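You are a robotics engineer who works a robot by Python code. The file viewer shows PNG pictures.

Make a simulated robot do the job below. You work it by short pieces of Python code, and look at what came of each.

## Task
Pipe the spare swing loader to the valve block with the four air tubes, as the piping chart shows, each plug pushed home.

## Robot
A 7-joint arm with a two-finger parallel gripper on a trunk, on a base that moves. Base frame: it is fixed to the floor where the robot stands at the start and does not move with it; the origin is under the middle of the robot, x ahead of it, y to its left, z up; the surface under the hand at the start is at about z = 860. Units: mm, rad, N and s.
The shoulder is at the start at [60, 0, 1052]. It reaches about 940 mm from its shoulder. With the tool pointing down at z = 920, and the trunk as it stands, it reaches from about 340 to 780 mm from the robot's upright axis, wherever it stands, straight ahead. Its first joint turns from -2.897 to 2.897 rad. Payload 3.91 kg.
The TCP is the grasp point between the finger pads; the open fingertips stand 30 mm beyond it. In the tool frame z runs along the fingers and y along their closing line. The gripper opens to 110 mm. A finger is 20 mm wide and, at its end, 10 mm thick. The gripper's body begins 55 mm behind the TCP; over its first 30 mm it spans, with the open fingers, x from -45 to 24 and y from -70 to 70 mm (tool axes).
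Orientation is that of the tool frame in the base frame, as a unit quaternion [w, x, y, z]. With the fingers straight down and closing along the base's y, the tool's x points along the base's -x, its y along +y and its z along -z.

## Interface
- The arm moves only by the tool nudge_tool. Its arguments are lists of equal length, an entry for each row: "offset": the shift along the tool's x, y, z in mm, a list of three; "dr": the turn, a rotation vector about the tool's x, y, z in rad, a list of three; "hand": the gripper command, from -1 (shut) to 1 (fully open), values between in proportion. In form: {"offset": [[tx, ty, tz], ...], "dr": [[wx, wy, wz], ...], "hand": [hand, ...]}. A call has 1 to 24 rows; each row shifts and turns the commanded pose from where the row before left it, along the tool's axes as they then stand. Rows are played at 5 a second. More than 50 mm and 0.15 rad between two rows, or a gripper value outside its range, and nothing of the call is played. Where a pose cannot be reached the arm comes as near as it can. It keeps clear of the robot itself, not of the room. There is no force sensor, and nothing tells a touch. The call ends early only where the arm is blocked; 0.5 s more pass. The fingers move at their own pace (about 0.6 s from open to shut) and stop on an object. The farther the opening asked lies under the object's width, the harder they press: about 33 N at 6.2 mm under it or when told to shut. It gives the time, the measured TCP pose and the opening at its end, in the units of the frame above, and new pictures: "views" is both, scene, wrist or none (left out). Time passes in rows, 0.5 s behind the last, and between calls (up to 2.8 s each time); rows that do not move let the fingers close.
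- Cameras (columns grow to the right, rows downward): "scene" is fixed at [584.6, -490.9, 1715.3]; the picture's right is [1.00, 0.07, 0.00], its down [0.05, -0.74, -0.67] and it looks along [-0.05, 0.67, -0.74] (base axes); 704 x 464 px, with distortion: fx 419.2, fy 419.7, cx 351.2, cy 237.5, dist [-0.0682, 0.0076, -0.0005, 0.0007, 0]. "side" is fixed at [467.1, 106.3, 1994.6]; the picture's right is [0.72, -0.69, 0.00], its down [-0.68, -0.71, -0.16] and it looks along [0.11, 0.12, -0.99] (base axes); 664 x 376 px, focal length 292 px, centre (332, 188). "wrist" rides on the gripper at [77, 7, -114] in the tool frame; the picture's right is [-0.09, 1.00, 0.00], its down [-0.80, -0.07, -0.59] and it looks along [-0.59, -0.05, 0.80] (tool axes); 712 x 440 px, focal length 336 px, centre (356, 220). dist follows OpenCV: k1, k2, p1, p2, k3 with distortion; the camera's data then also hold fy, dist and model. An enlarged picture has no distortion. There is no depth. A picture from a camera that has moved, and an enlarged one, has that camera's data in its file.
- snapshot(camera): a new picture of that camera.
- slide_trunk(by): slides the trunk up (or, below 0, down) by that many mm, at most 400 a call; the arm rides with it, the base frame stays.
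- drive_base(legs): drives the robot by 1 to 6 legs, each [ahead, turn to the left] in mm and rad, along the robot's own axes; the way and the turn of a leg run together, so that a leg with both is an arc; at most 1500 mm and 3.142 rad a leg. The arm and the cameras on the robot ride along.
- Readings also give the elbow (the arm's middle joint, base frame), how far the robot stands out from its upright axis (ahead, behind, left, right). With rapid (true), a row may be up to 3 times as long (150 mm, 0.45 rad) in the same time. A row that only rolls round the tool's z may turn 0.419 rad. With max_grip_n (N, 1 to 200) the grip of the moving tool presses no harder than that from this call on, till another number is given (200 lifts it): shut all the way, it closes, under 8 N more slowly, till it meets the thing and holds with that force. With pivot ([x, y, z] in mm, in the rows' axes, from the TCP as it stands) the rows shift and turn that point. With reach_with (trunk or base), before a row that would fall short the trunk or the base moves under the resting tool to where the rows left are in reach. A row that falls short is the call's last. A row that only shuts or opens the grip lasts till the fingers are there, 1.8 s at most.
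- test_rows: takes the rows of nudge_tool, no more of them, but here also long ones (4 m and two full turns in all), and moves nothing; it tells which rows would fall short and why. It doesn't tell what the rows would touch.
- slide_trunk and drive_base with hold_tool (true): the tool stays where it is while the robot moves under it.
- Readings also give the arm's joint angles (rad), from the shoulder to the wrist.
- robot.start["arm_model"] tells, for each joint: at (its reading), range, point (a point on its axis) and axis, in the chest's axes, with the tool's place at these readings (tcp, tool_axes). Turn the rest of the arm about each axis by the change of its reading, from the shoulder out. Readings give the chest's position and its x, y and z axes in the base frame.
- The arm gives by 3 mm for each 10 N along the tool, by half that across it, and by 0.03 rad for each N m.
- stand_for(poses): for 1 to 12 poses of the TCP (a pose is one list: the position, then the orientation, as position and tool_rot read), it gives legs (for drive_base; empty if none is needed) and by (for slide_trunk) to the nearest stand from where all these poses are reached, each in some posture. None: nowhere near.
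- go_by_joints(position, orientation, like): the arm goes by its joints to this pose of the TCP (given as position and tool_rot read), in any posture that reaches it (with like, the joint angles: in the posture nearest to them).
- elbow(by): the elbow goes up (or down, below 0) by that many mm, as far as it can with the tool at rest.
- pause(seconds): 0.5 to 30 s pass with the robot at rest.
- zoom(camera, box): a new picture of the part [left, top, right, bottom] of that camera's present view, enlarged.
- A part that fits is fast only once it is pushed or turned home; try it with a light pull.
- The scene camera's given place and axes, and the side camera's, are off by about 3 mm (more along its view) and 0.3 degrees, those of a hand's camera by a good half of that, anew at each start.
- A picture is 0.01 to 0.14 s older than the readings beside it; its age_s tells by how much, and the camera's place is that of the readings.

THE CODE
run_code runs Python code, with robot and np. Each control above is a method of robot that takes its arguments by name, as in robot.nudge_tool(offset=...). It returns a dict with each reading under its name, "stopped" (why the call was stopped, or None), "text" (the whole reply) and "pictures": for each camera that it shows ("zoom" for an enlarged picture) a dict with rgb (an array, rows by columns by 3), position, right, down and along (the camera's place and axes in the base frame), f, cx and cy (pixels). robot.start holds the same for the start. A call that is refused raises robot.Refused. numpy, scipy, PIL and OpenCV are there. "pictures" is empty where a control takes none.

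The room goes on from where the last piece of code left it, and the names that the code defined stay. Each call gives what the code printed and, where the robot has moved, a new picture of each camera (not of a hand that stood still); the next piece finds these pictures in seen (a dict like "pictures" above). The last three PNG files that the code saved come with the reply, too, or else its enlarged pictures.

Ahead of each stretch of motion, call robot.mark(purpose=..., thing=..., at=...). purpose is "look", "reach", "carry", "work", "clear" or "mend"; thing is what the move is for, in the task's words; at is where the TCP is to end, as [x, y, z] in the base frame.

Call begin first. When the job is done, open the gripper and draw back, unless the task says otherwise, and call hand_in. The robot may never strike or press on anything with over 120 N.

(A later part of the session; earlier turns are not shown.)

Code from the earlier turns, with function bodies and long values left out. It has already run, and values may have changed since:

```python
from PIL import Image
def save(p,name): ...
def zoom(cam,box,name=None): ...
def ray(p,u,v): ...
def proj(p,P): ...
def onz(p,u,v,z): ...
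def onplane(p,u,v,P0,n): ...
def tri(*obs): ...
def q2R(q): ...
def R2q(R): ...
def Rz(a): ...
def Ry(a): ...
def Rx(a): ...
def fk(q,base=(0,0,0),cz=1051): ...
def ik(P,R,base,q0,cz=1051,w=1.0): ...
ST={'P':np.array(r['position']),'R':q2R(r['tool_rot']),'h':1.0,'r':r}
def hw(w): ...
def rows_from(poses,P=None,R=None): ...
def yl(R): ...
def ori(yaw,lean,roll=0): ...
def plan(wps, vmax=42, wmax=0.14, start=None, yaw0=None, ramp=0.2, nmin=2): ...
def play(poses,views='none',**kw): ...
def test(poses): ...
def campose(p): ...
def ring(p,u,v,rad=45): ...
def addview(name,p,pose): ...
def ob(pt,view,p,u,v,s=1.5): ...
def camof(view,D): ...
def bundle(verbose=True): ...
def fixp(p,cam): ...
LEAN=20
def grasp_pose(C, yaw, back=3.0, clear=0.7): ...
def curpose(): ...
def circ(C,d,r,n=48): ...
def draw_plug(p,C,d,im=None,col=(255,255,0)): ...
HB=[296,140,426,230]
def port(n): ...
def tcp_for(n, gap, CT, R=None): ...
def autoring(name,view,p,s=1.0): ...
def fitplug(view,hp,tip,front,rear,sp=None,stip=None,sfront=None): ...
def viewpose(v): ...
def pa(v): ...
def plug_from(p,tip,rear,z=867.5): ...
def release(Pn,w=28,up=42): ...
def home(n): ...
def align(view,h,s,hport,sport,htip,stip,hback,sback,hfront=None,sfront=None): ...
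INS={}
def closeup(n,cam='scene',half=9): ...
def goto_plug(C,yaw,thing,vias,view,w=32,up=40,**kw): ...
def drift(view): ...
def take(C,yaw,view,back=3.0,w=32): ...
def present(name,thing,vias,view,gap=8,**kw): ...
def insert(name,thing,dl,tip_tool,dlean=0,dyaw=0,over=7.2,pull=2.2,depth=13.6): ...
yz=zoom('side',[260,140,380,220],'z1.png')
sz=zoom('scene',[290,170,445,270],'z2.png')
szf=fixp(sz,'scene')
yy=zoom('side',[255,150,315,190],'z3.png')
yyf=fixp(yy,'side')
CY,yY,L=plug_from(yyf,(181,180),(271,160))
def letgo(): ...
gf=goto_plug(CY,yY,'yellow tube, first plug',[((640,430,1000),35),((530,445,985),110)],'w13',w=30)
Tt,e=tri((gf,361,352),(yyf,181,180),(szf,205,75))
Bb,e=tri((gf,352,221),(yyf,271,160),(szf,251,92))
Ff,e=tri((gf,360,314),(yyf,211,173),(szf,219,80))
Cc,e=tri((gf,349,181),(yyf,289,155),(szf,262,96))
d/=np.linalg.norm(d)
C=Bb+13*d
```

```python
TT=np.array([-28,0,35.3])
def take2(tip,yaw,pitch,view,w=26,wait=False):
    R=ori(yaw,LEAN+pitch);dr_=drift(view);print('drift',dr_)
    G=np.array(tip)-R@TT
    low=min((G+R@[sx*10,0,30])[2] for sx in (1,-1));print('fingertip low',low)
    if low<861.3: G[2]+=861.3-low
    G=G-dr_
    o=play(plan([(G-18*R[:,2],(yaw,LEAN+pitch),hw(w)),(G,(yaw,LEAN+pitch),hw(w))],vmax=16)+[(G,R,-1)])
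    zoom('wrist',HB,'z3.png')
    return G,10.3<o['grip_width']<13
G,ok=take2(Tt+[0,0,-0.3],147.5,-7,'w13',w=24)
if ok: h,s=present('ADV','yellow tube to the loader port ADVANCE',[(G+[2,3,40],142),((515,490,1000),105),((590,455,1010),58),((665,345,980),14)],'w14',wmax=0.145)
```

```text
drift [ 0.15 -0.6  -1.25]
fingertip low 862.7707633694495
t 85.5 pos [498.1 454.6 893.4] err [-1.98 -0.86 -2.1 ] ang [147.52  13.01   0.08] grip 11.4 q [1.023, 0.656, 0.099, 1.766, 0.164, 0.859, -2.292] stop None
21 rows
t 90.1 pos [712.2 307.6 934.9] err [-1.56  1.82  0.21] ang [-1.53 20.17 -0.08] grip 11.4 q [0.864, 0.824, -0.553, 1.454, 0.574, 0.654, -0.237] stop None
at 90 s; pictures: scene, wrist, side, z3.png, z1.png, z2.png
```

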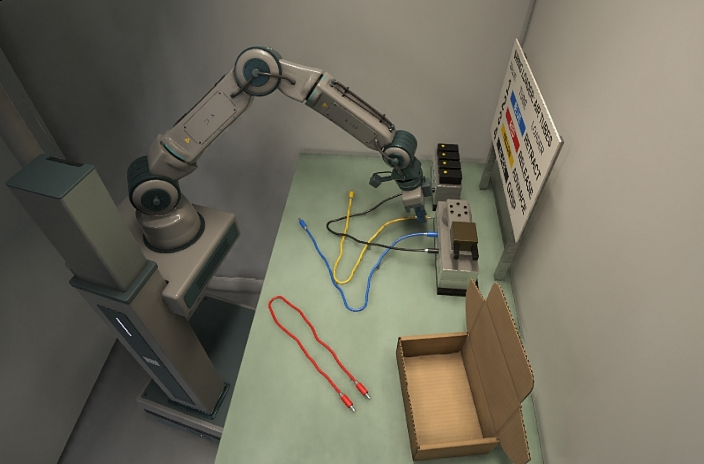

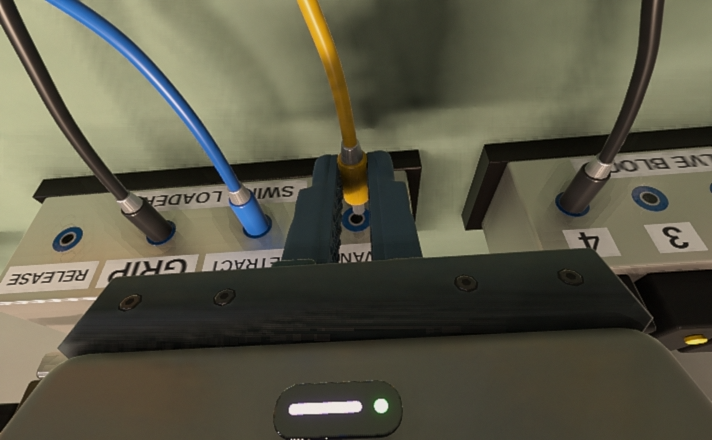

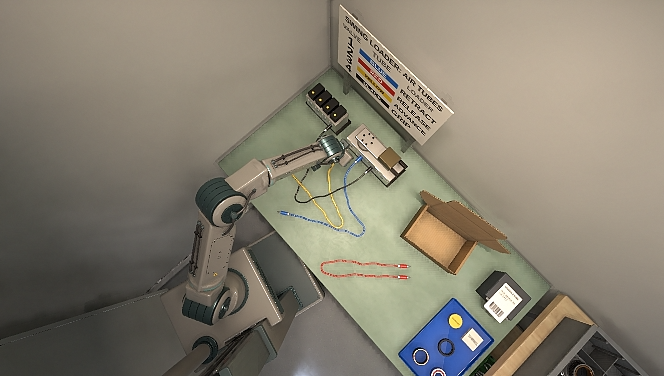

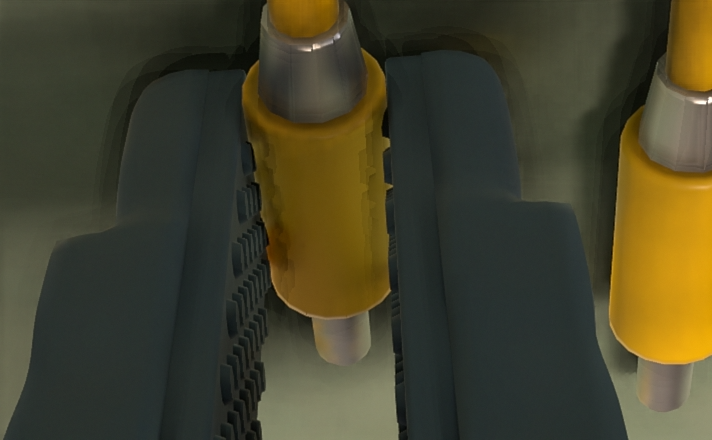

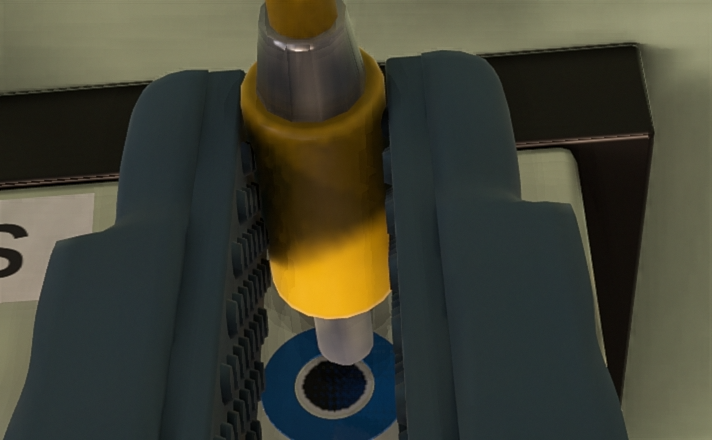

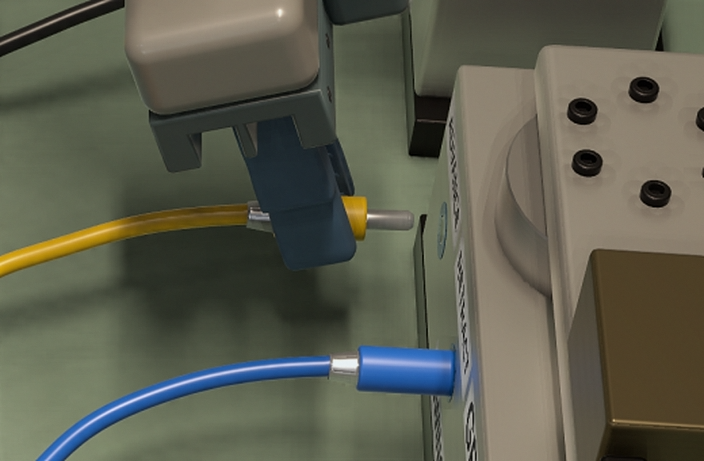

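```python
wA=zoom('wrist',[600,160,712,240]);wB=zoom('wrist',[20,200,140,280])
autoring('V3','w14',wA);autoring('REL','w14',wB);ob('ADV','w14',h,335,385.5,1.5)
ob('ADV','scene',s,442,230,1.5)
bundle(False)
dl,T,dd=align('w14',h,s,(335,385.5),(442,230),(346,347),(414,220),(303,14),(248,214))
```

```text
V3 pred [377.38 213.77] found (372.1, 214.0)
REL pred [299.81 214.79] found (288.0, 216.1)
port [758.39 305.15 912.05] [0.11, 0.11] tip [750.14 307.37 913.  ] [0.43, 0.43] back [702.38 308.28 911.62] [0.28, 0.28] len 47.783183688329466
yaw err 0.37451786028264006 pitch (nose up +) 1.658045892028144
port-tip [ 8.3  -2.01 -0.95]
tip in tool [-26.91   0.43  32.83] view-cmd [-0.2   2.07 -0.15]
at 90 s; pictures: z1.png, z2.png
```

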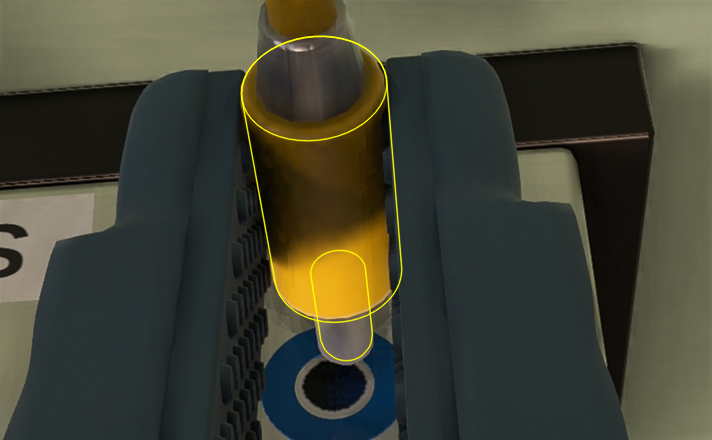

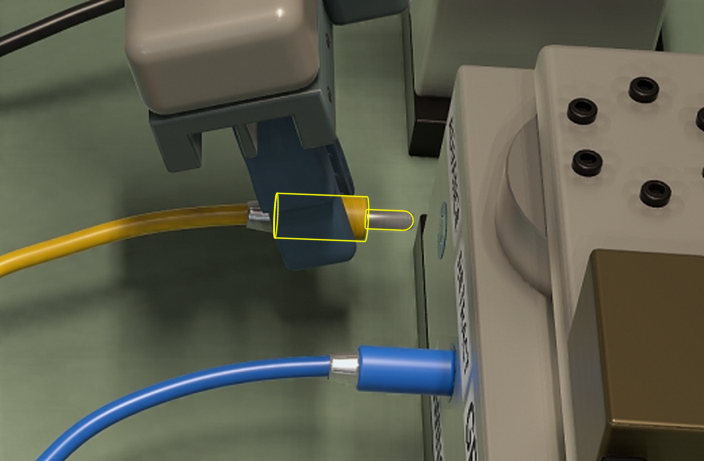

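```python
insert('ADV','yellow',[8.3,-1.9,-0.9],[-26.9,0.4,32.8],dlean=-1.2)
yz=zoom('side',[255,140,380,250],'z3.png');yzf=fixp(yz,'side')
```

```text
t 92.2 pos [736.1 305.6 933.7] err [-7.17  2.47 -0.85] ang [-1.17 17.95 -0.05] grip 11.4 q [0.908, 0.901, -0.555, 1.293, 0.559, 0.773, -0.206] stop None
t 92.9 pos [736.8 304.9 934. ] err [ 2.93  1.53 -0.55] ang [-1.28 19.23 -0.02] grip 11.4 q [0.901, 0.883, -0.552, 1.33, 0.564, 0.733, -0.215] stop None
at 93 s; pictures: scene, wrist, side, z1.png, z2.png, z3.png
```

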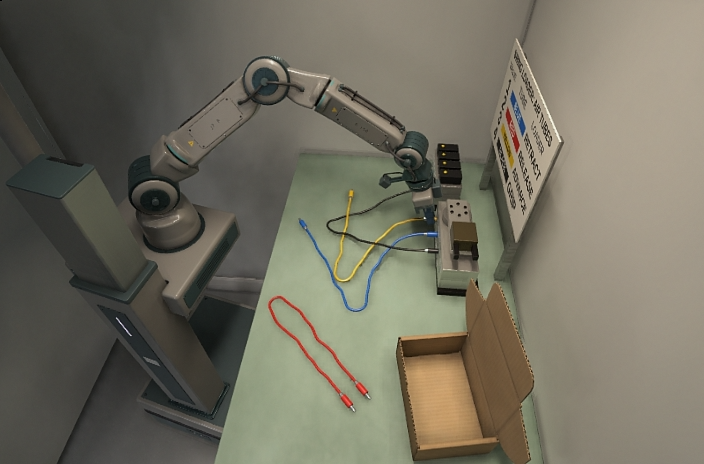

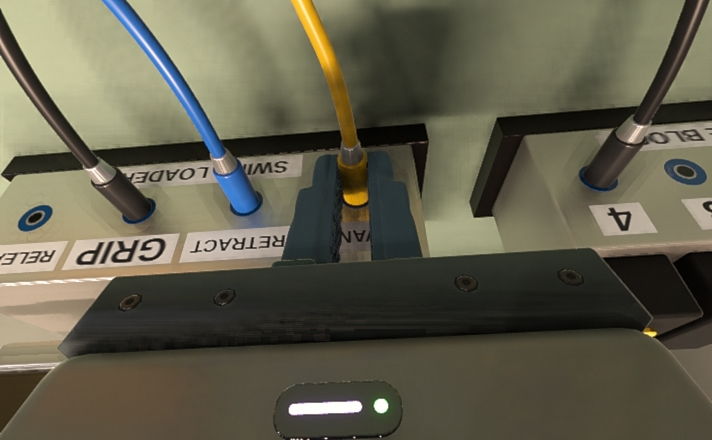

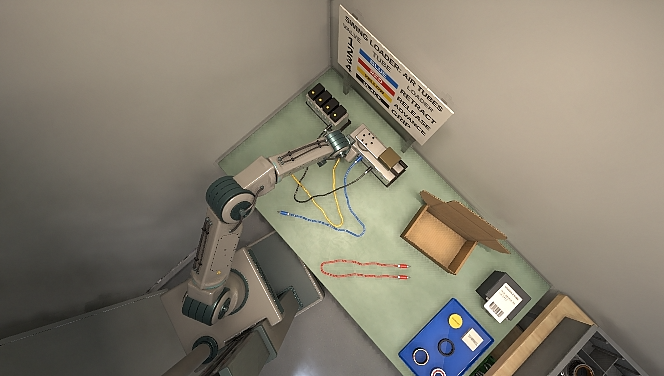

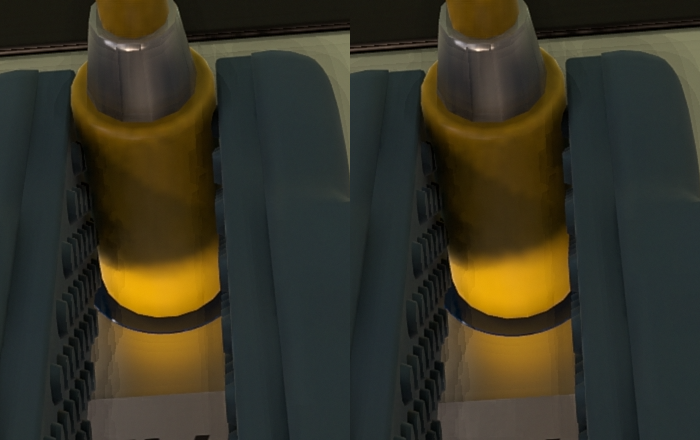

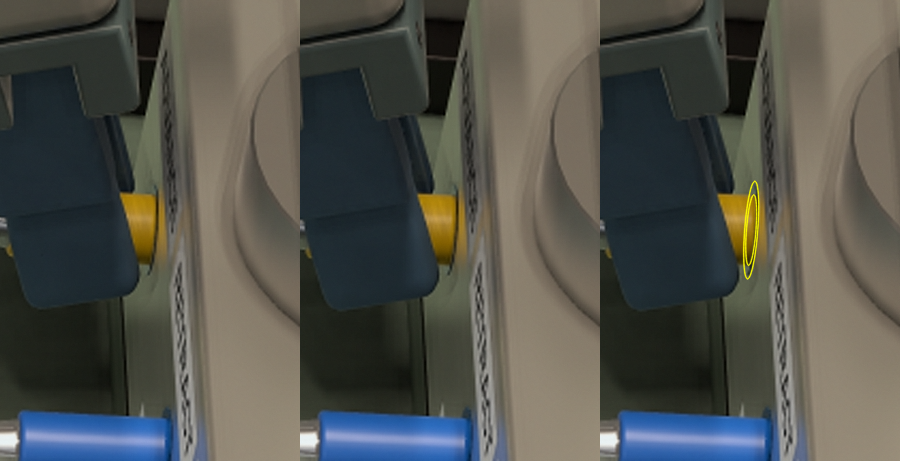

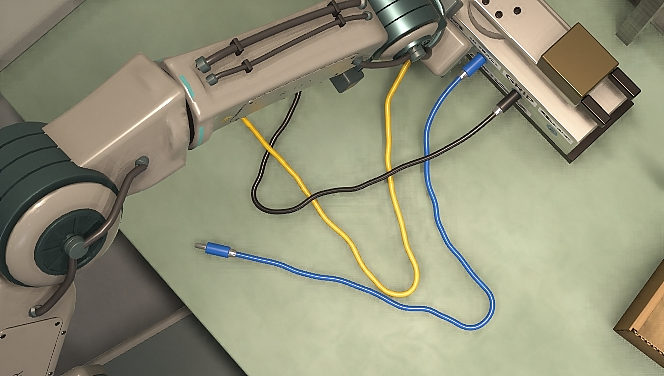

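```python
sz=zoom('scene',[315,175,390,225],'z1.png');szf=fixp(sz,'scene')
```

```text
at 93 s; pictures: z1.png
```

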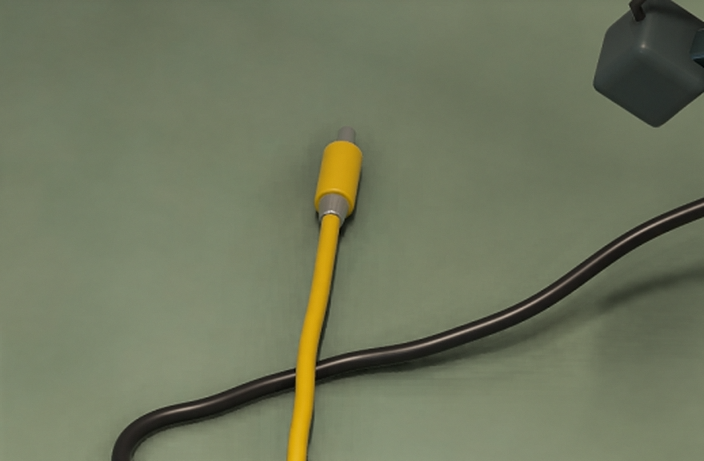

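```python
a_=onz(szf,347,132,866.5);b_=onz(szf,334,203,871);print(a_,b_,np.linalg.norm(a_-b_))
d=(a_-b_)/np.linalg.norm(a_-b_);yY=np.degrees(np.arctan2(d[1],d[0]));CY=b_+13*d;print(CY,yY)
letgo()
gf=goto_plug(CY,yY,'yellow tube, second plug',[((620,360,995),35)],'w15',w=30)
Image.fromarray(draw_plug(gf,CY,d)).save('z1.png')
yy=zoom('side',[270,155,330,195],'z2.png');yyf=fixp(yy,'side')
sz2=zoom('scene',[315,175,390,225],'z3.png')
```

```text
[522.4  460.59 866.5 ] [520.89 421.25 871.  ] 39.62679300363591
[521.38 434.16 869.52] 87.79813129552242
t 94.1 pos [723.6 305.  973.4] err [ 1.06  1.35 -0.91] ang [-1.15 18.64  0.07] grip 25.4 q [0.876, 0.81, -0.579, 1.353, 0.529, 0.791, -0.197] stop None
t 97.0 pos [519.7 409.1 928.7] err [-0.74 -0.67 -1.8 ] ang [87.94 19.95 -0.05] grip 29.5 q [1.121, 0.513, 0.009, 1.932, 0.546, 0.675, -1.738] stop None
at 97 s; pictures: scene, wrist, side, z1.png, z2.png, z3.png
```

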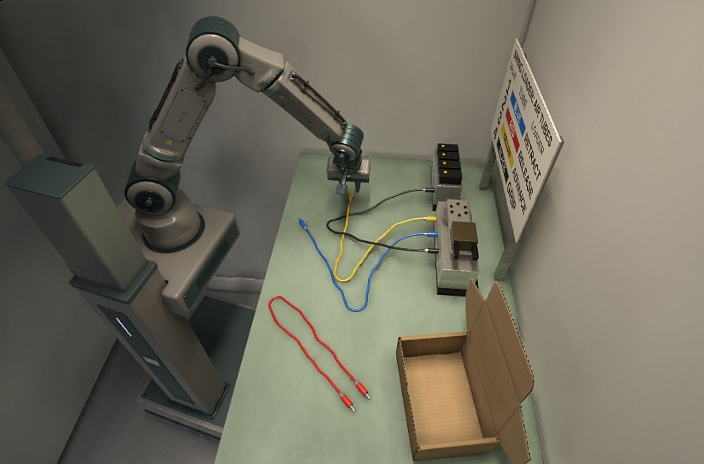

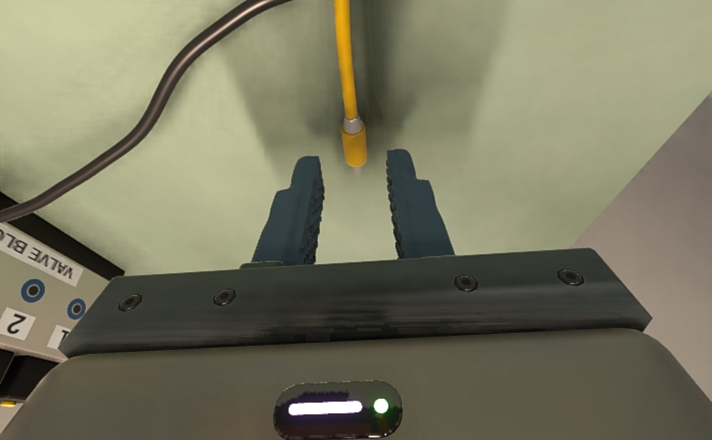

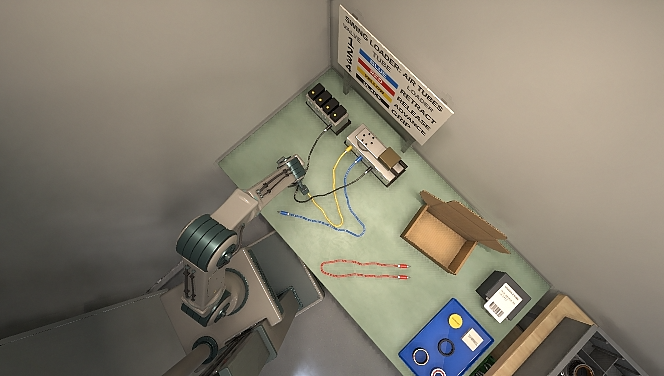

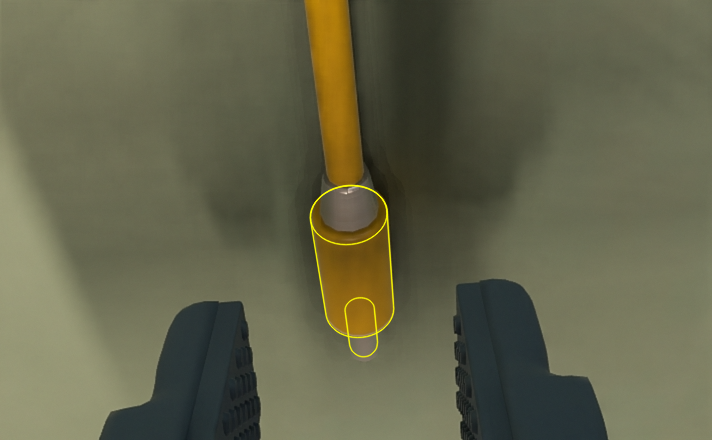

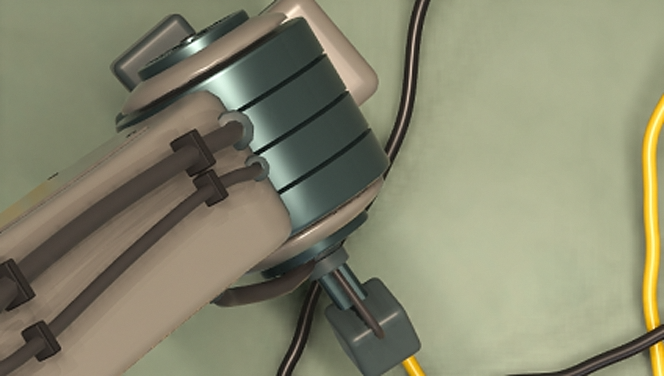

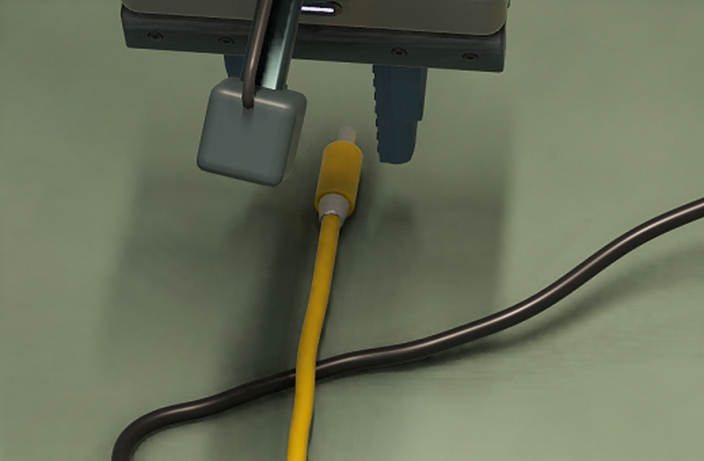

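```python
G,ok=take2(a_+[0,0.4,0.2],yY,-5.5,'w15',w=30)
if ok: h,s=present('V3','yellow tube to valve port 3',[(G+[4,10,38],82),((585,490,965),48),((665,475,955),12)],'w16',wmax=0.145)
```

```text
drift [-0.14 -0.17 -1.04]
fingertip low 862.3167423399352
t 98.8 pos [520.4 426.3 894.9] err [-0.75  1.06 -0.01] ang [87.88 14.55  0.03] grip 11.7 q [1.012, 0.59, -0.04, 1.902, 0.464, 0.618, -1.618] stop None
14 rows
t 102.0 pos [715.9 462.5 933.5] err [-1.02  0.81 -1.66] ang [-1.17 20.15 -0.03] grip 11.7 q [0.611, 0.958, -0.661, 1.244, 0.564, 0.78, 0.063] stop None
at 103 s; pictures: scene, wrist, side, z3.png, z1.png, z2.png
```

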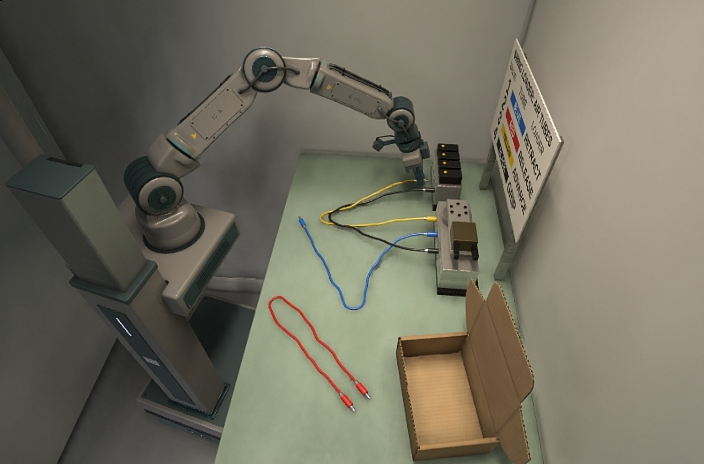

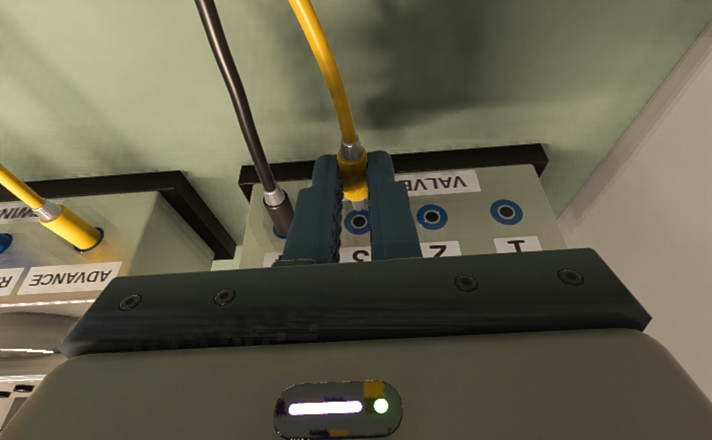

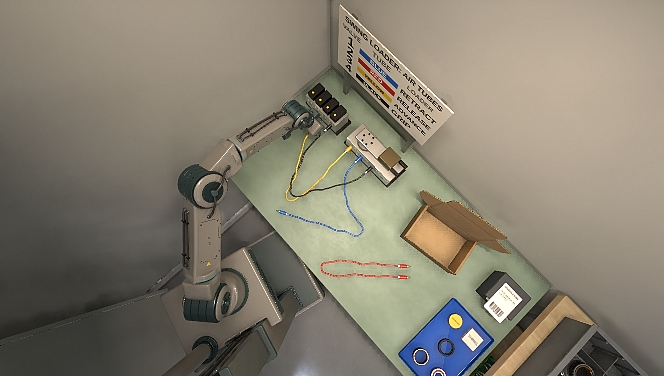

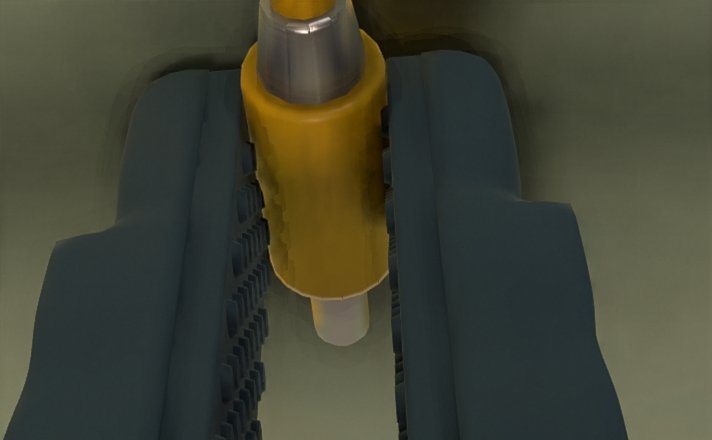

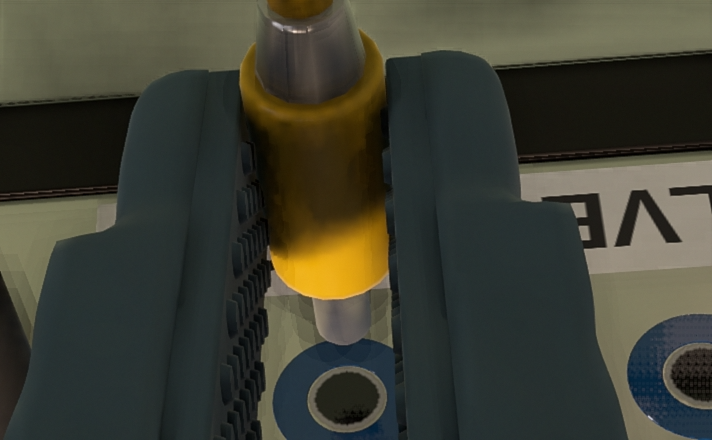

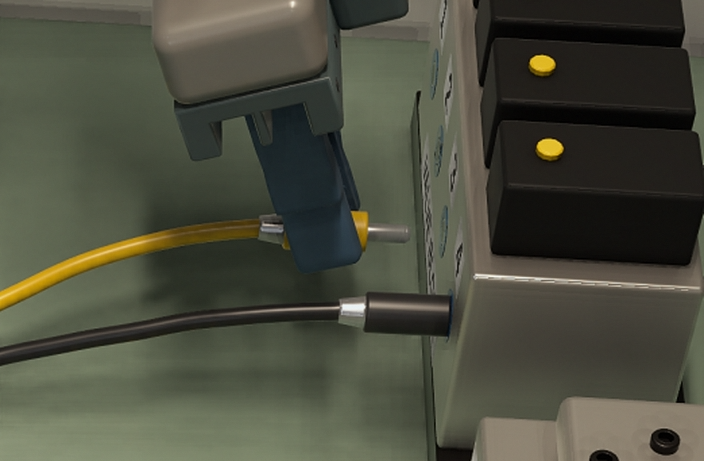

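```python
wA=zoom('wrist',[405,170,545,250])
autoring('V2','w16',wA);autoring('V1','w16',wA);ob('V3','w16',h,347.5,399,1.5)
ob('V3','scene',s,444,231,1.5);ob('V2','scene',s,439,150,1.5);ob('V1','scene',s,434,73,1.5)
bundle(False)
dl,T,dd=align('w16',h,s,(347.5,399),(444,231),(343,327),(409,234),(300,-3),(259,228))
```

```text
V2 pred [135.98 249.43] found (137.5, 257.5)
V1 pred [514.24 224.35] found (516.1, 232.5)
port [762.57 461.14 912.09] [0.12, 0.12] tip [751.84 461.71 909.75] [0.14, 0.14] back [704.35 462.46 909.07] [0.08, 0.08] len 47.503303322829936
yaw err 0.551730263102009 pitch (nose up +) 0.8165975454550676
port-tip [10.74 -0.3   2.34]
tip in tool [-25.22  -0.09  34.71] view-cmd [-0.7   0.85 -1.5 ]
at 105 s; pictures: z1.png, z2.png
```

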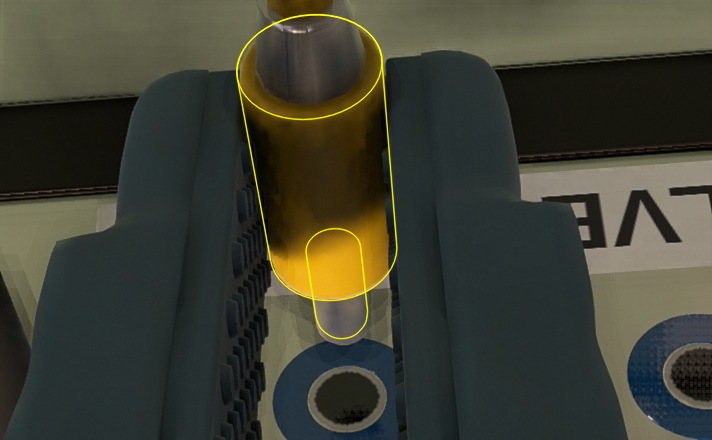

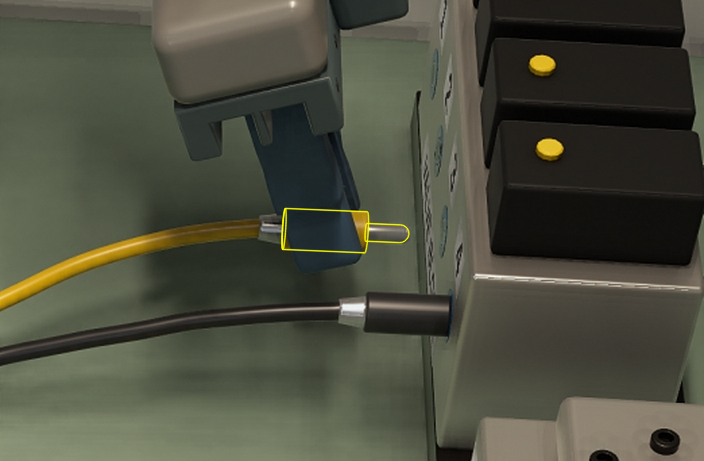

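```python
insert('V3','yellow',[10.7,-0.25,2.2],[-25.2,0,34.7],dlean=-0.8)
yz=zoom('side',[255,185,315,235],'z3.png');yzf=fixp(yz,'side')
sz=zoom('scene',[270,200,345,250]);szf=fixp(sz,'scene')
```

```text
t 107.1 pos [741.  461.3 936. ] err [-7.74  0.67 -1.85] ang [-1.22 18.06 -0.39] grip 11.7 q [0.682, 1.037, -0.654, 1.054, 0.555, 0.909, 0.094] stop None
t 107.8 pos [741.9 461.2 935. ] err [ 2.56  0.33 -2.85] ang [-1.06 19.23 -0.05] grip 11.7 q [0.668, 1.018, -0.654, 1.098, 0.557, 0.866, 0.086] stop None
at 108 s; pictures: scene, wrist, side, z1.png, z2.png, z3.png
```

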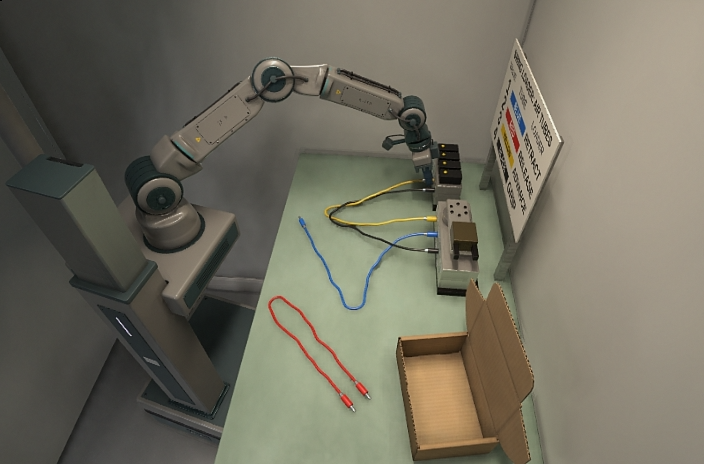

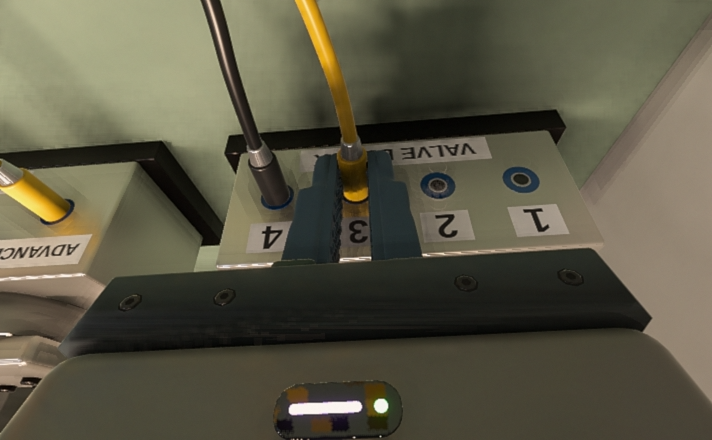

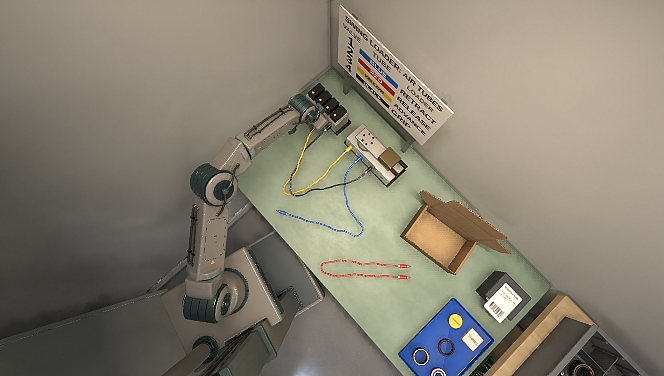

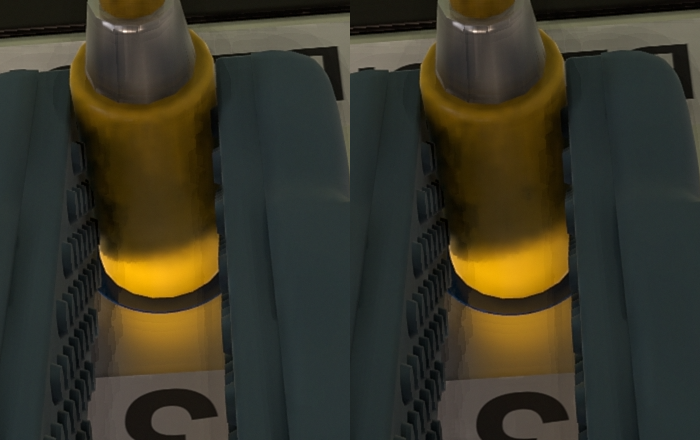

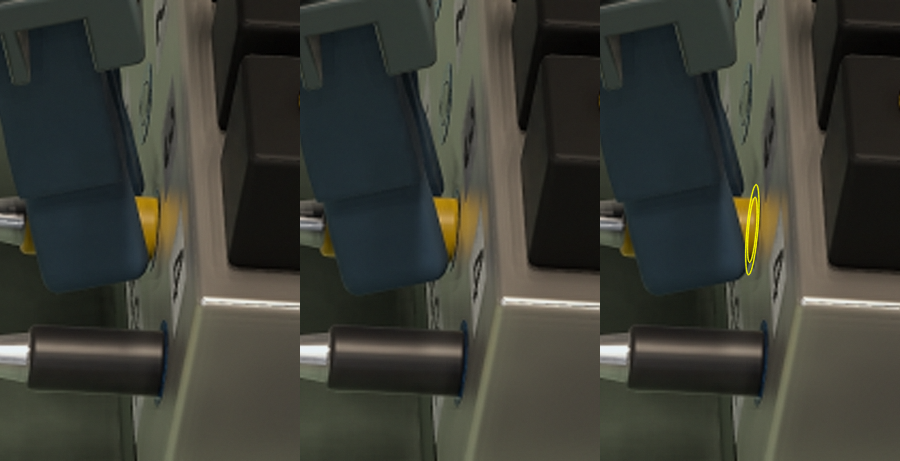

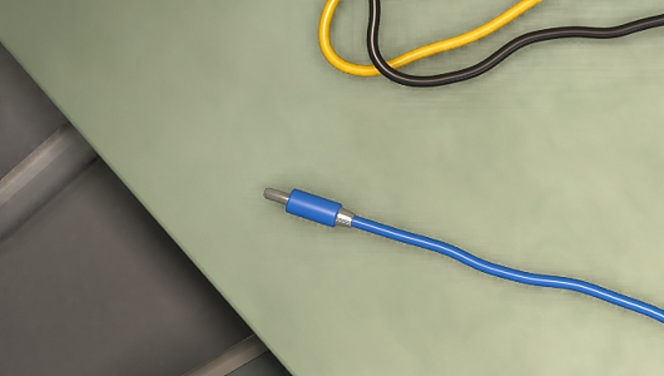

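```python
print(ST['r']['elbow'])
CB2,yB2,L=plug_from(yzf,(264,192),(338,215));print(CB2,yB2,L)
letgo()
gf=goto_plug(CB2,yB2,'blue tube, second plug',[((620,410,1015),25),((470,310,985),90)],'w17',w=32)
print(ST['r']['elbow'])
```

```text
[336.7, 427.9, 1226.3]
[393.94 308.7  867.5 ] 118.91807203899339 40.084818475079935
t 109.0 pos [727.9 460.7 976.4] err [ 0.17 -0.46 -1.12] ang [-1.06 19.23 -0.05] grip 25.8 q [0.641, 0.939, -0.674, 1.134, 0.529, 0.906, 0.091] stop None
t 113.0 pos [404.5 286.7 929.2] err [-1.25 -0.63 -1.3 ] ang [118.82  19.89  -0.15] grip 31.5 q [1.255, 0.346, -0.12, 2.232, 0.476, 0.806, -2.482] stop None
[219.8, 242.8, 1394.6]
at 113 s; pictures: scene, wrist, side, z1.png
```

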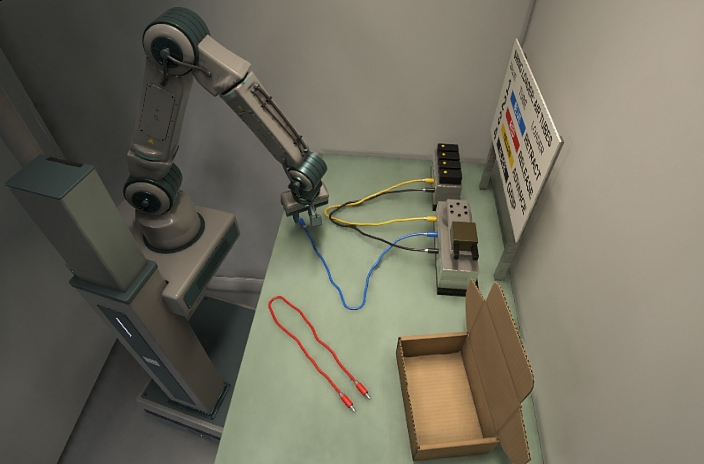

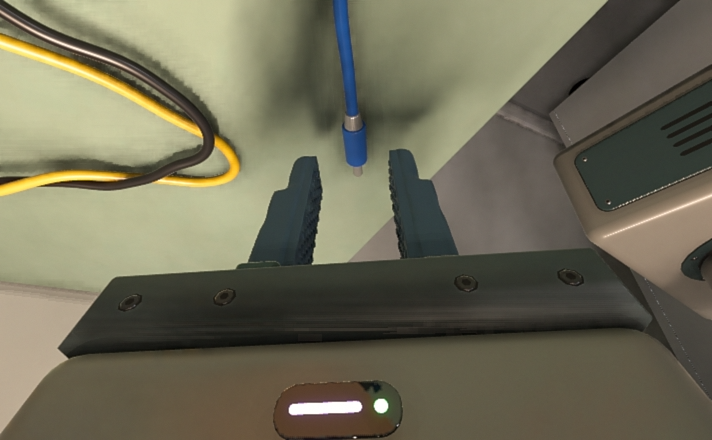

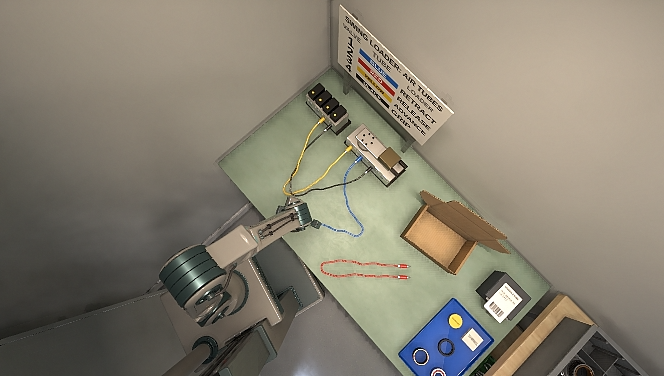

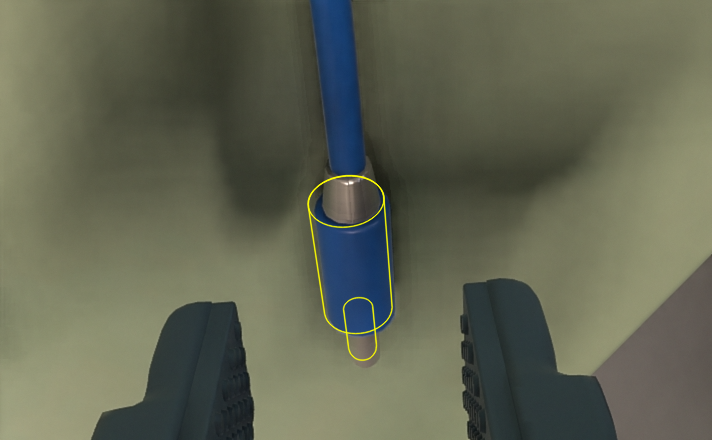

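```python
C=CB2+Rz(yB2)@[0.8,0.8,0]
G,ok=take(C,yB2,'w17')
if ok: h,s=present('V1','blue tube to valve port 1',[(G+[-2,8,48],114),((425,400,1015),85),((510,490,1030),50),((630,538,990),14)],'w18',wmax=0.145,vmax=38)
print(ST['r']['elbow'])
```

```text
drift [-0.47 -0.66 -0.87]
t 114.9 pos [397.4 300.9 892.7] err [-1.35  1.05 -1.08] ang [118.82  19.89  -0.15] grip 11.4 q [1.23, 0.424, -0.108, 2.272, 0.559, 0.698, -2.546] stop None
18 rows
t 118.9 pos [720.  542.9 932.9] err [ 0.81  1.03 -2.25] ang [-1.39 19.81  0.01] grip 11.4 q [0.611, 1.031, -0.541, 1.021, 0.38, 0.871, 0.318] stop None
[321.3, 445.3, 1220.4]
at 119 s; pictures: scene, wrist, side, z3.png, z1.png, z2.png
```

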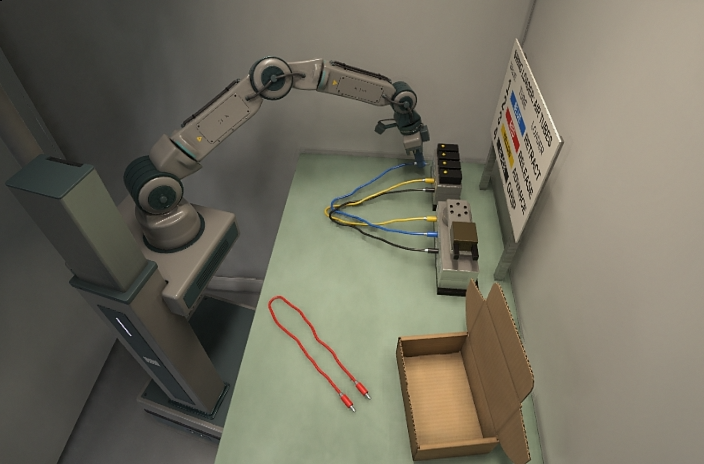

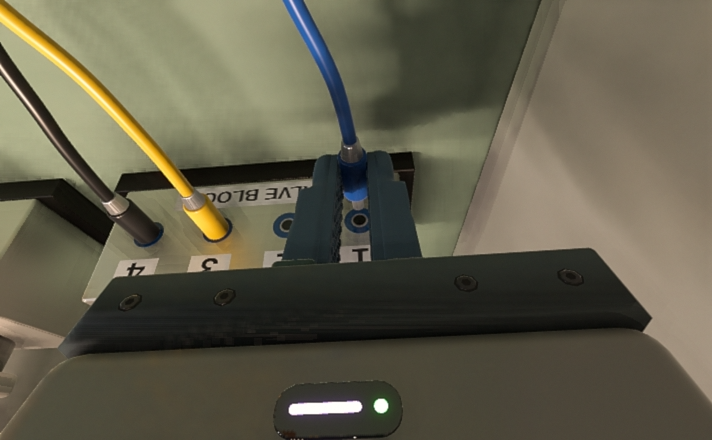

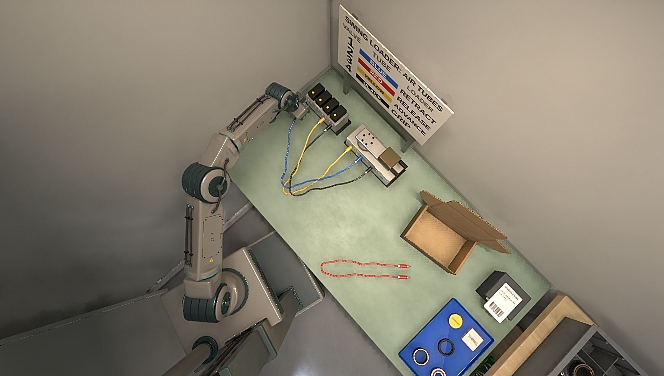

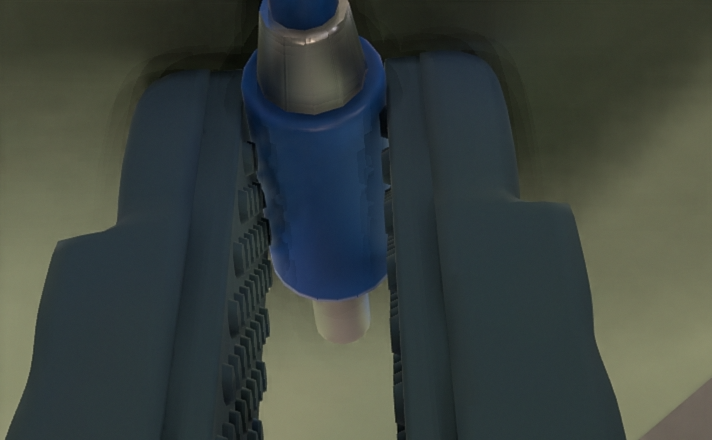

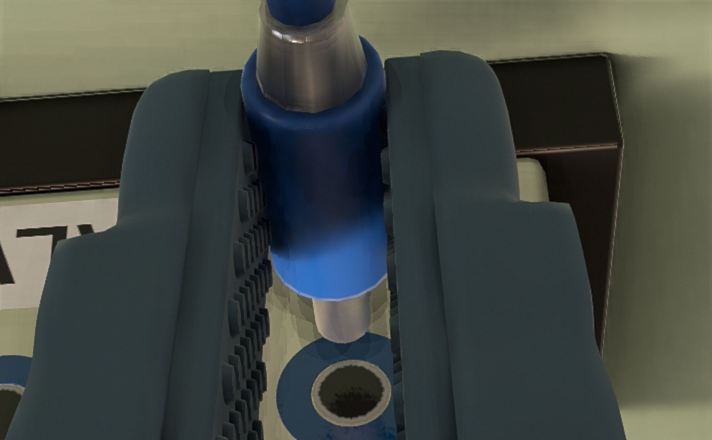

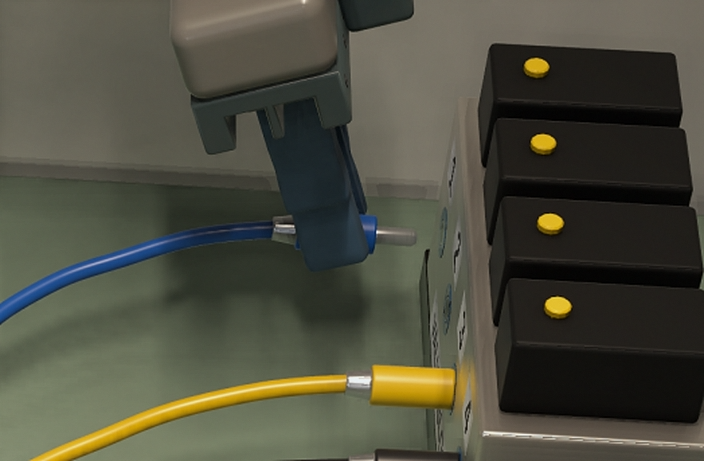

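```python
ob('V1','w18',h,351,393,1.5);ob('V1','scene',s,443,232,1.5);ob('V2','scene',s,448,309,1.5)
bundle(False)
dl,T,dd=align('w18',h,s,(351,393),(443,232),(343,324),(417,238),(302,3),(273,229))
```

```text
port [764.73 541.4  912.16] [0.03, 0.03] tip [756.41 541.55 908.84] [0.29, 0.29] back [708.48 542.57 909.58] [0.12, 0.12] len 47.94132124372053
yaw err 0.23609157159553998 pitch (nose up +) -0.8913284435033474
port-tip [8.32 0.06 3.32]
tip in tool [-25.81  -0.06  35.88] view-cmd [ 0.76  0.58 -1.34]
at 119 s; pictures: z1.png, z2.png
```

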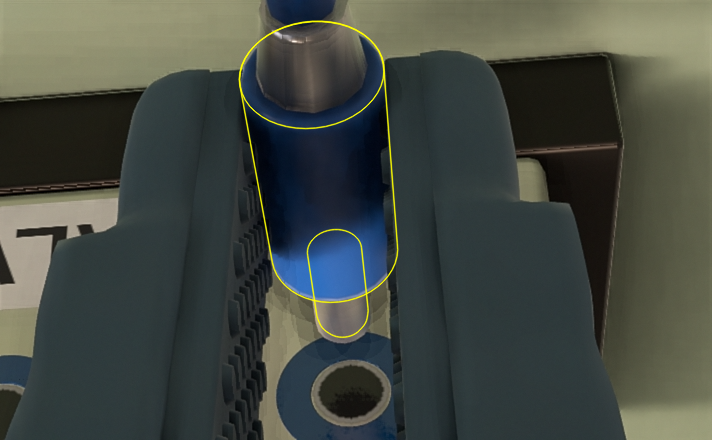

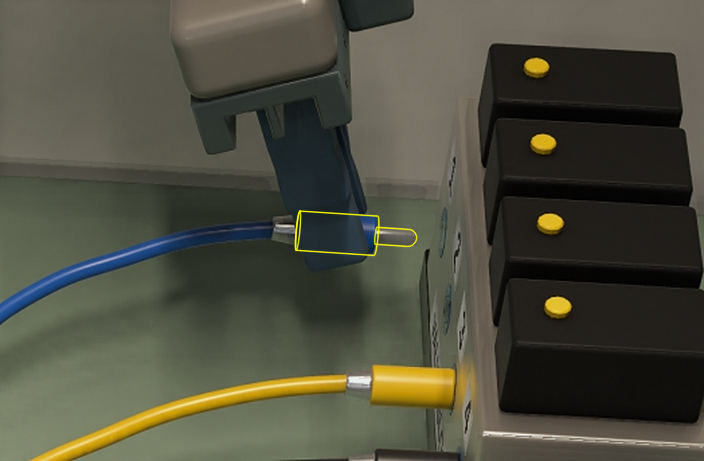

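```python
insert('V1','blue',[8.3,0.1,3.1],[-25.8,0,35.9],dlean=0.8)
yz=zoom('side',[315,245,420,295],'z3.png');yzf=fixp(yz,'side')
```

```text
t 121.9 pos [741.2 541.8 936.1] err [-6.74  0.56 -1.64] ang [-1.32 20.04 -0.23] grip 11.4 q [0.663, 1.1, -0.539, 0.862, 0.379, 0.949, 0.333] stop None
t 122.5 pos [741.1 542.6 934.5] err [ 2.56  1.12 -3.24] ang [-1.37 21.32  0.14] grip 11.4 q [0.642, 1.075, -0.543, 0.923, 0.377, 0.895, 0.328] stop None
at 122 s; pictures: scene, wrist, side, z1.png, z2.png, z3.png
```

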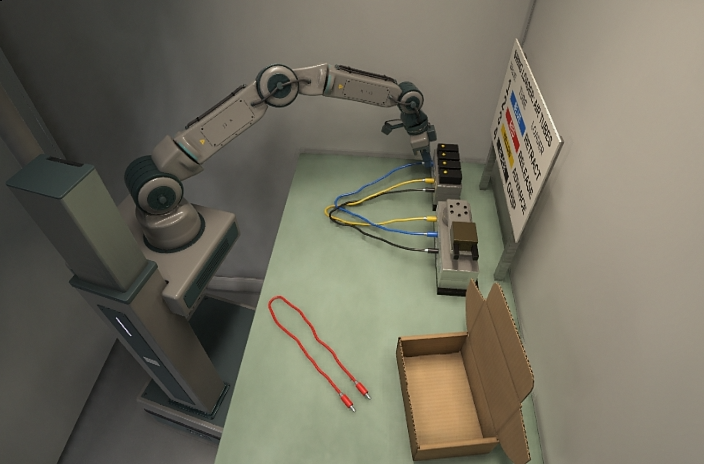

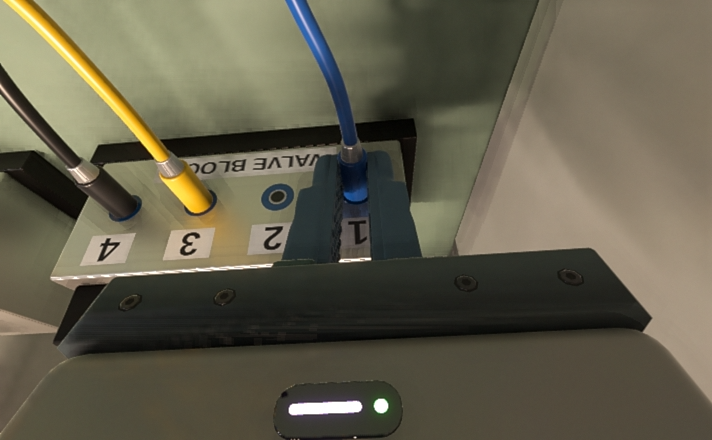

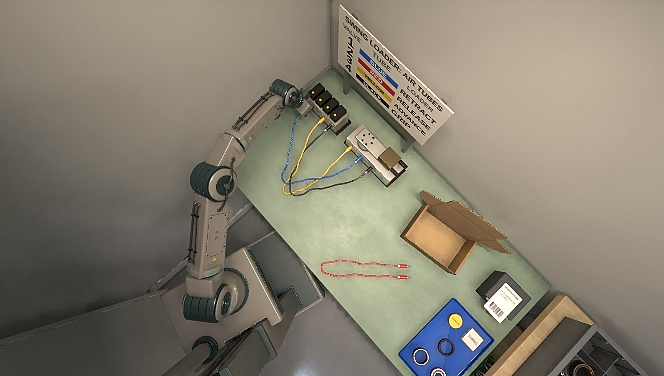

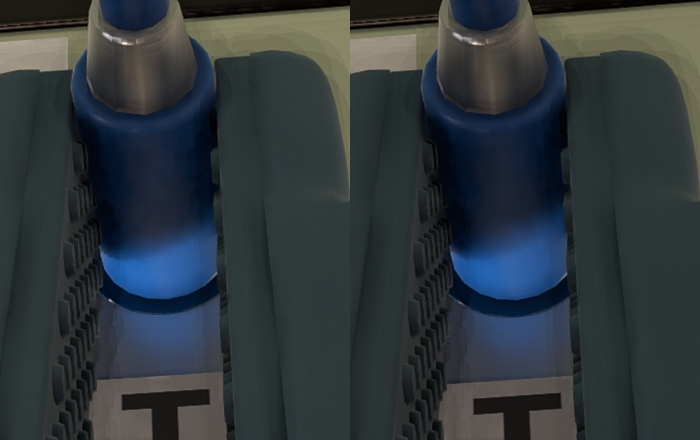

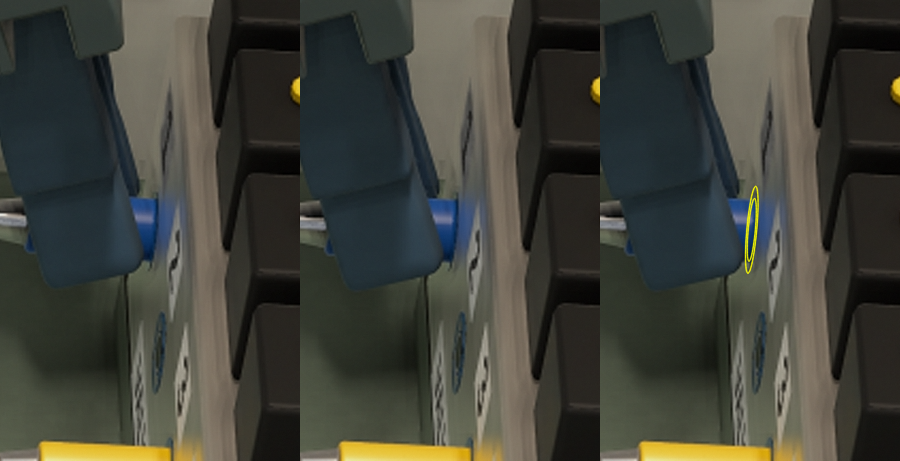

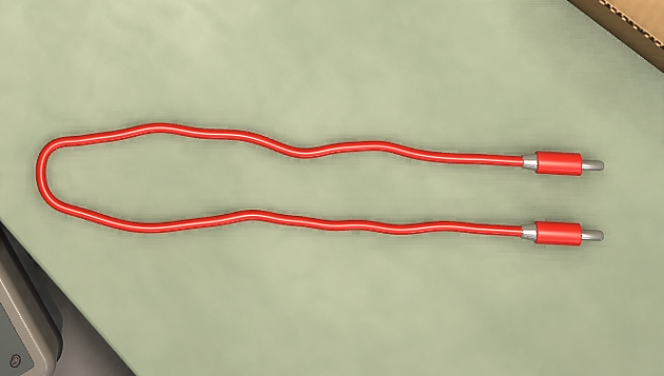

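```python
CR,yR,L=plug_from(yzf,(604,165),(537,163));print(CR,yR,L)
letgo()
gf=goto_plug(CR,yR,'red tube, first plug',[((655,400,1010),-8),((570,-30,990),-38)],'w19',w=32,vmax=46)
```

```text
[ 584.13 -153.12  867.5 ] -45.612324857594814 39.600660513305144
t 123.7 pos [724.2 543.2 973.1] err [-1.63  1.39 -3.9 ] ang [-1.15 20.98  0.1 ] grip 26.5 q [0.616, 0.997, -0.553, 0.969, 0.36, 0.937, 0.328] stop None
t 127.7 pos [ 568.6 -136.1  928.3] err [ 1.55 -0.43 -2.2 ] ang [-45.51  19.8   -0.18] grip 32.4 q [1.552, 0.778, -0.586, 1.58, 0.607, 0.6, -0.255] stop None
at 128 s; pictures: scene, wrist, side, z1.png
```

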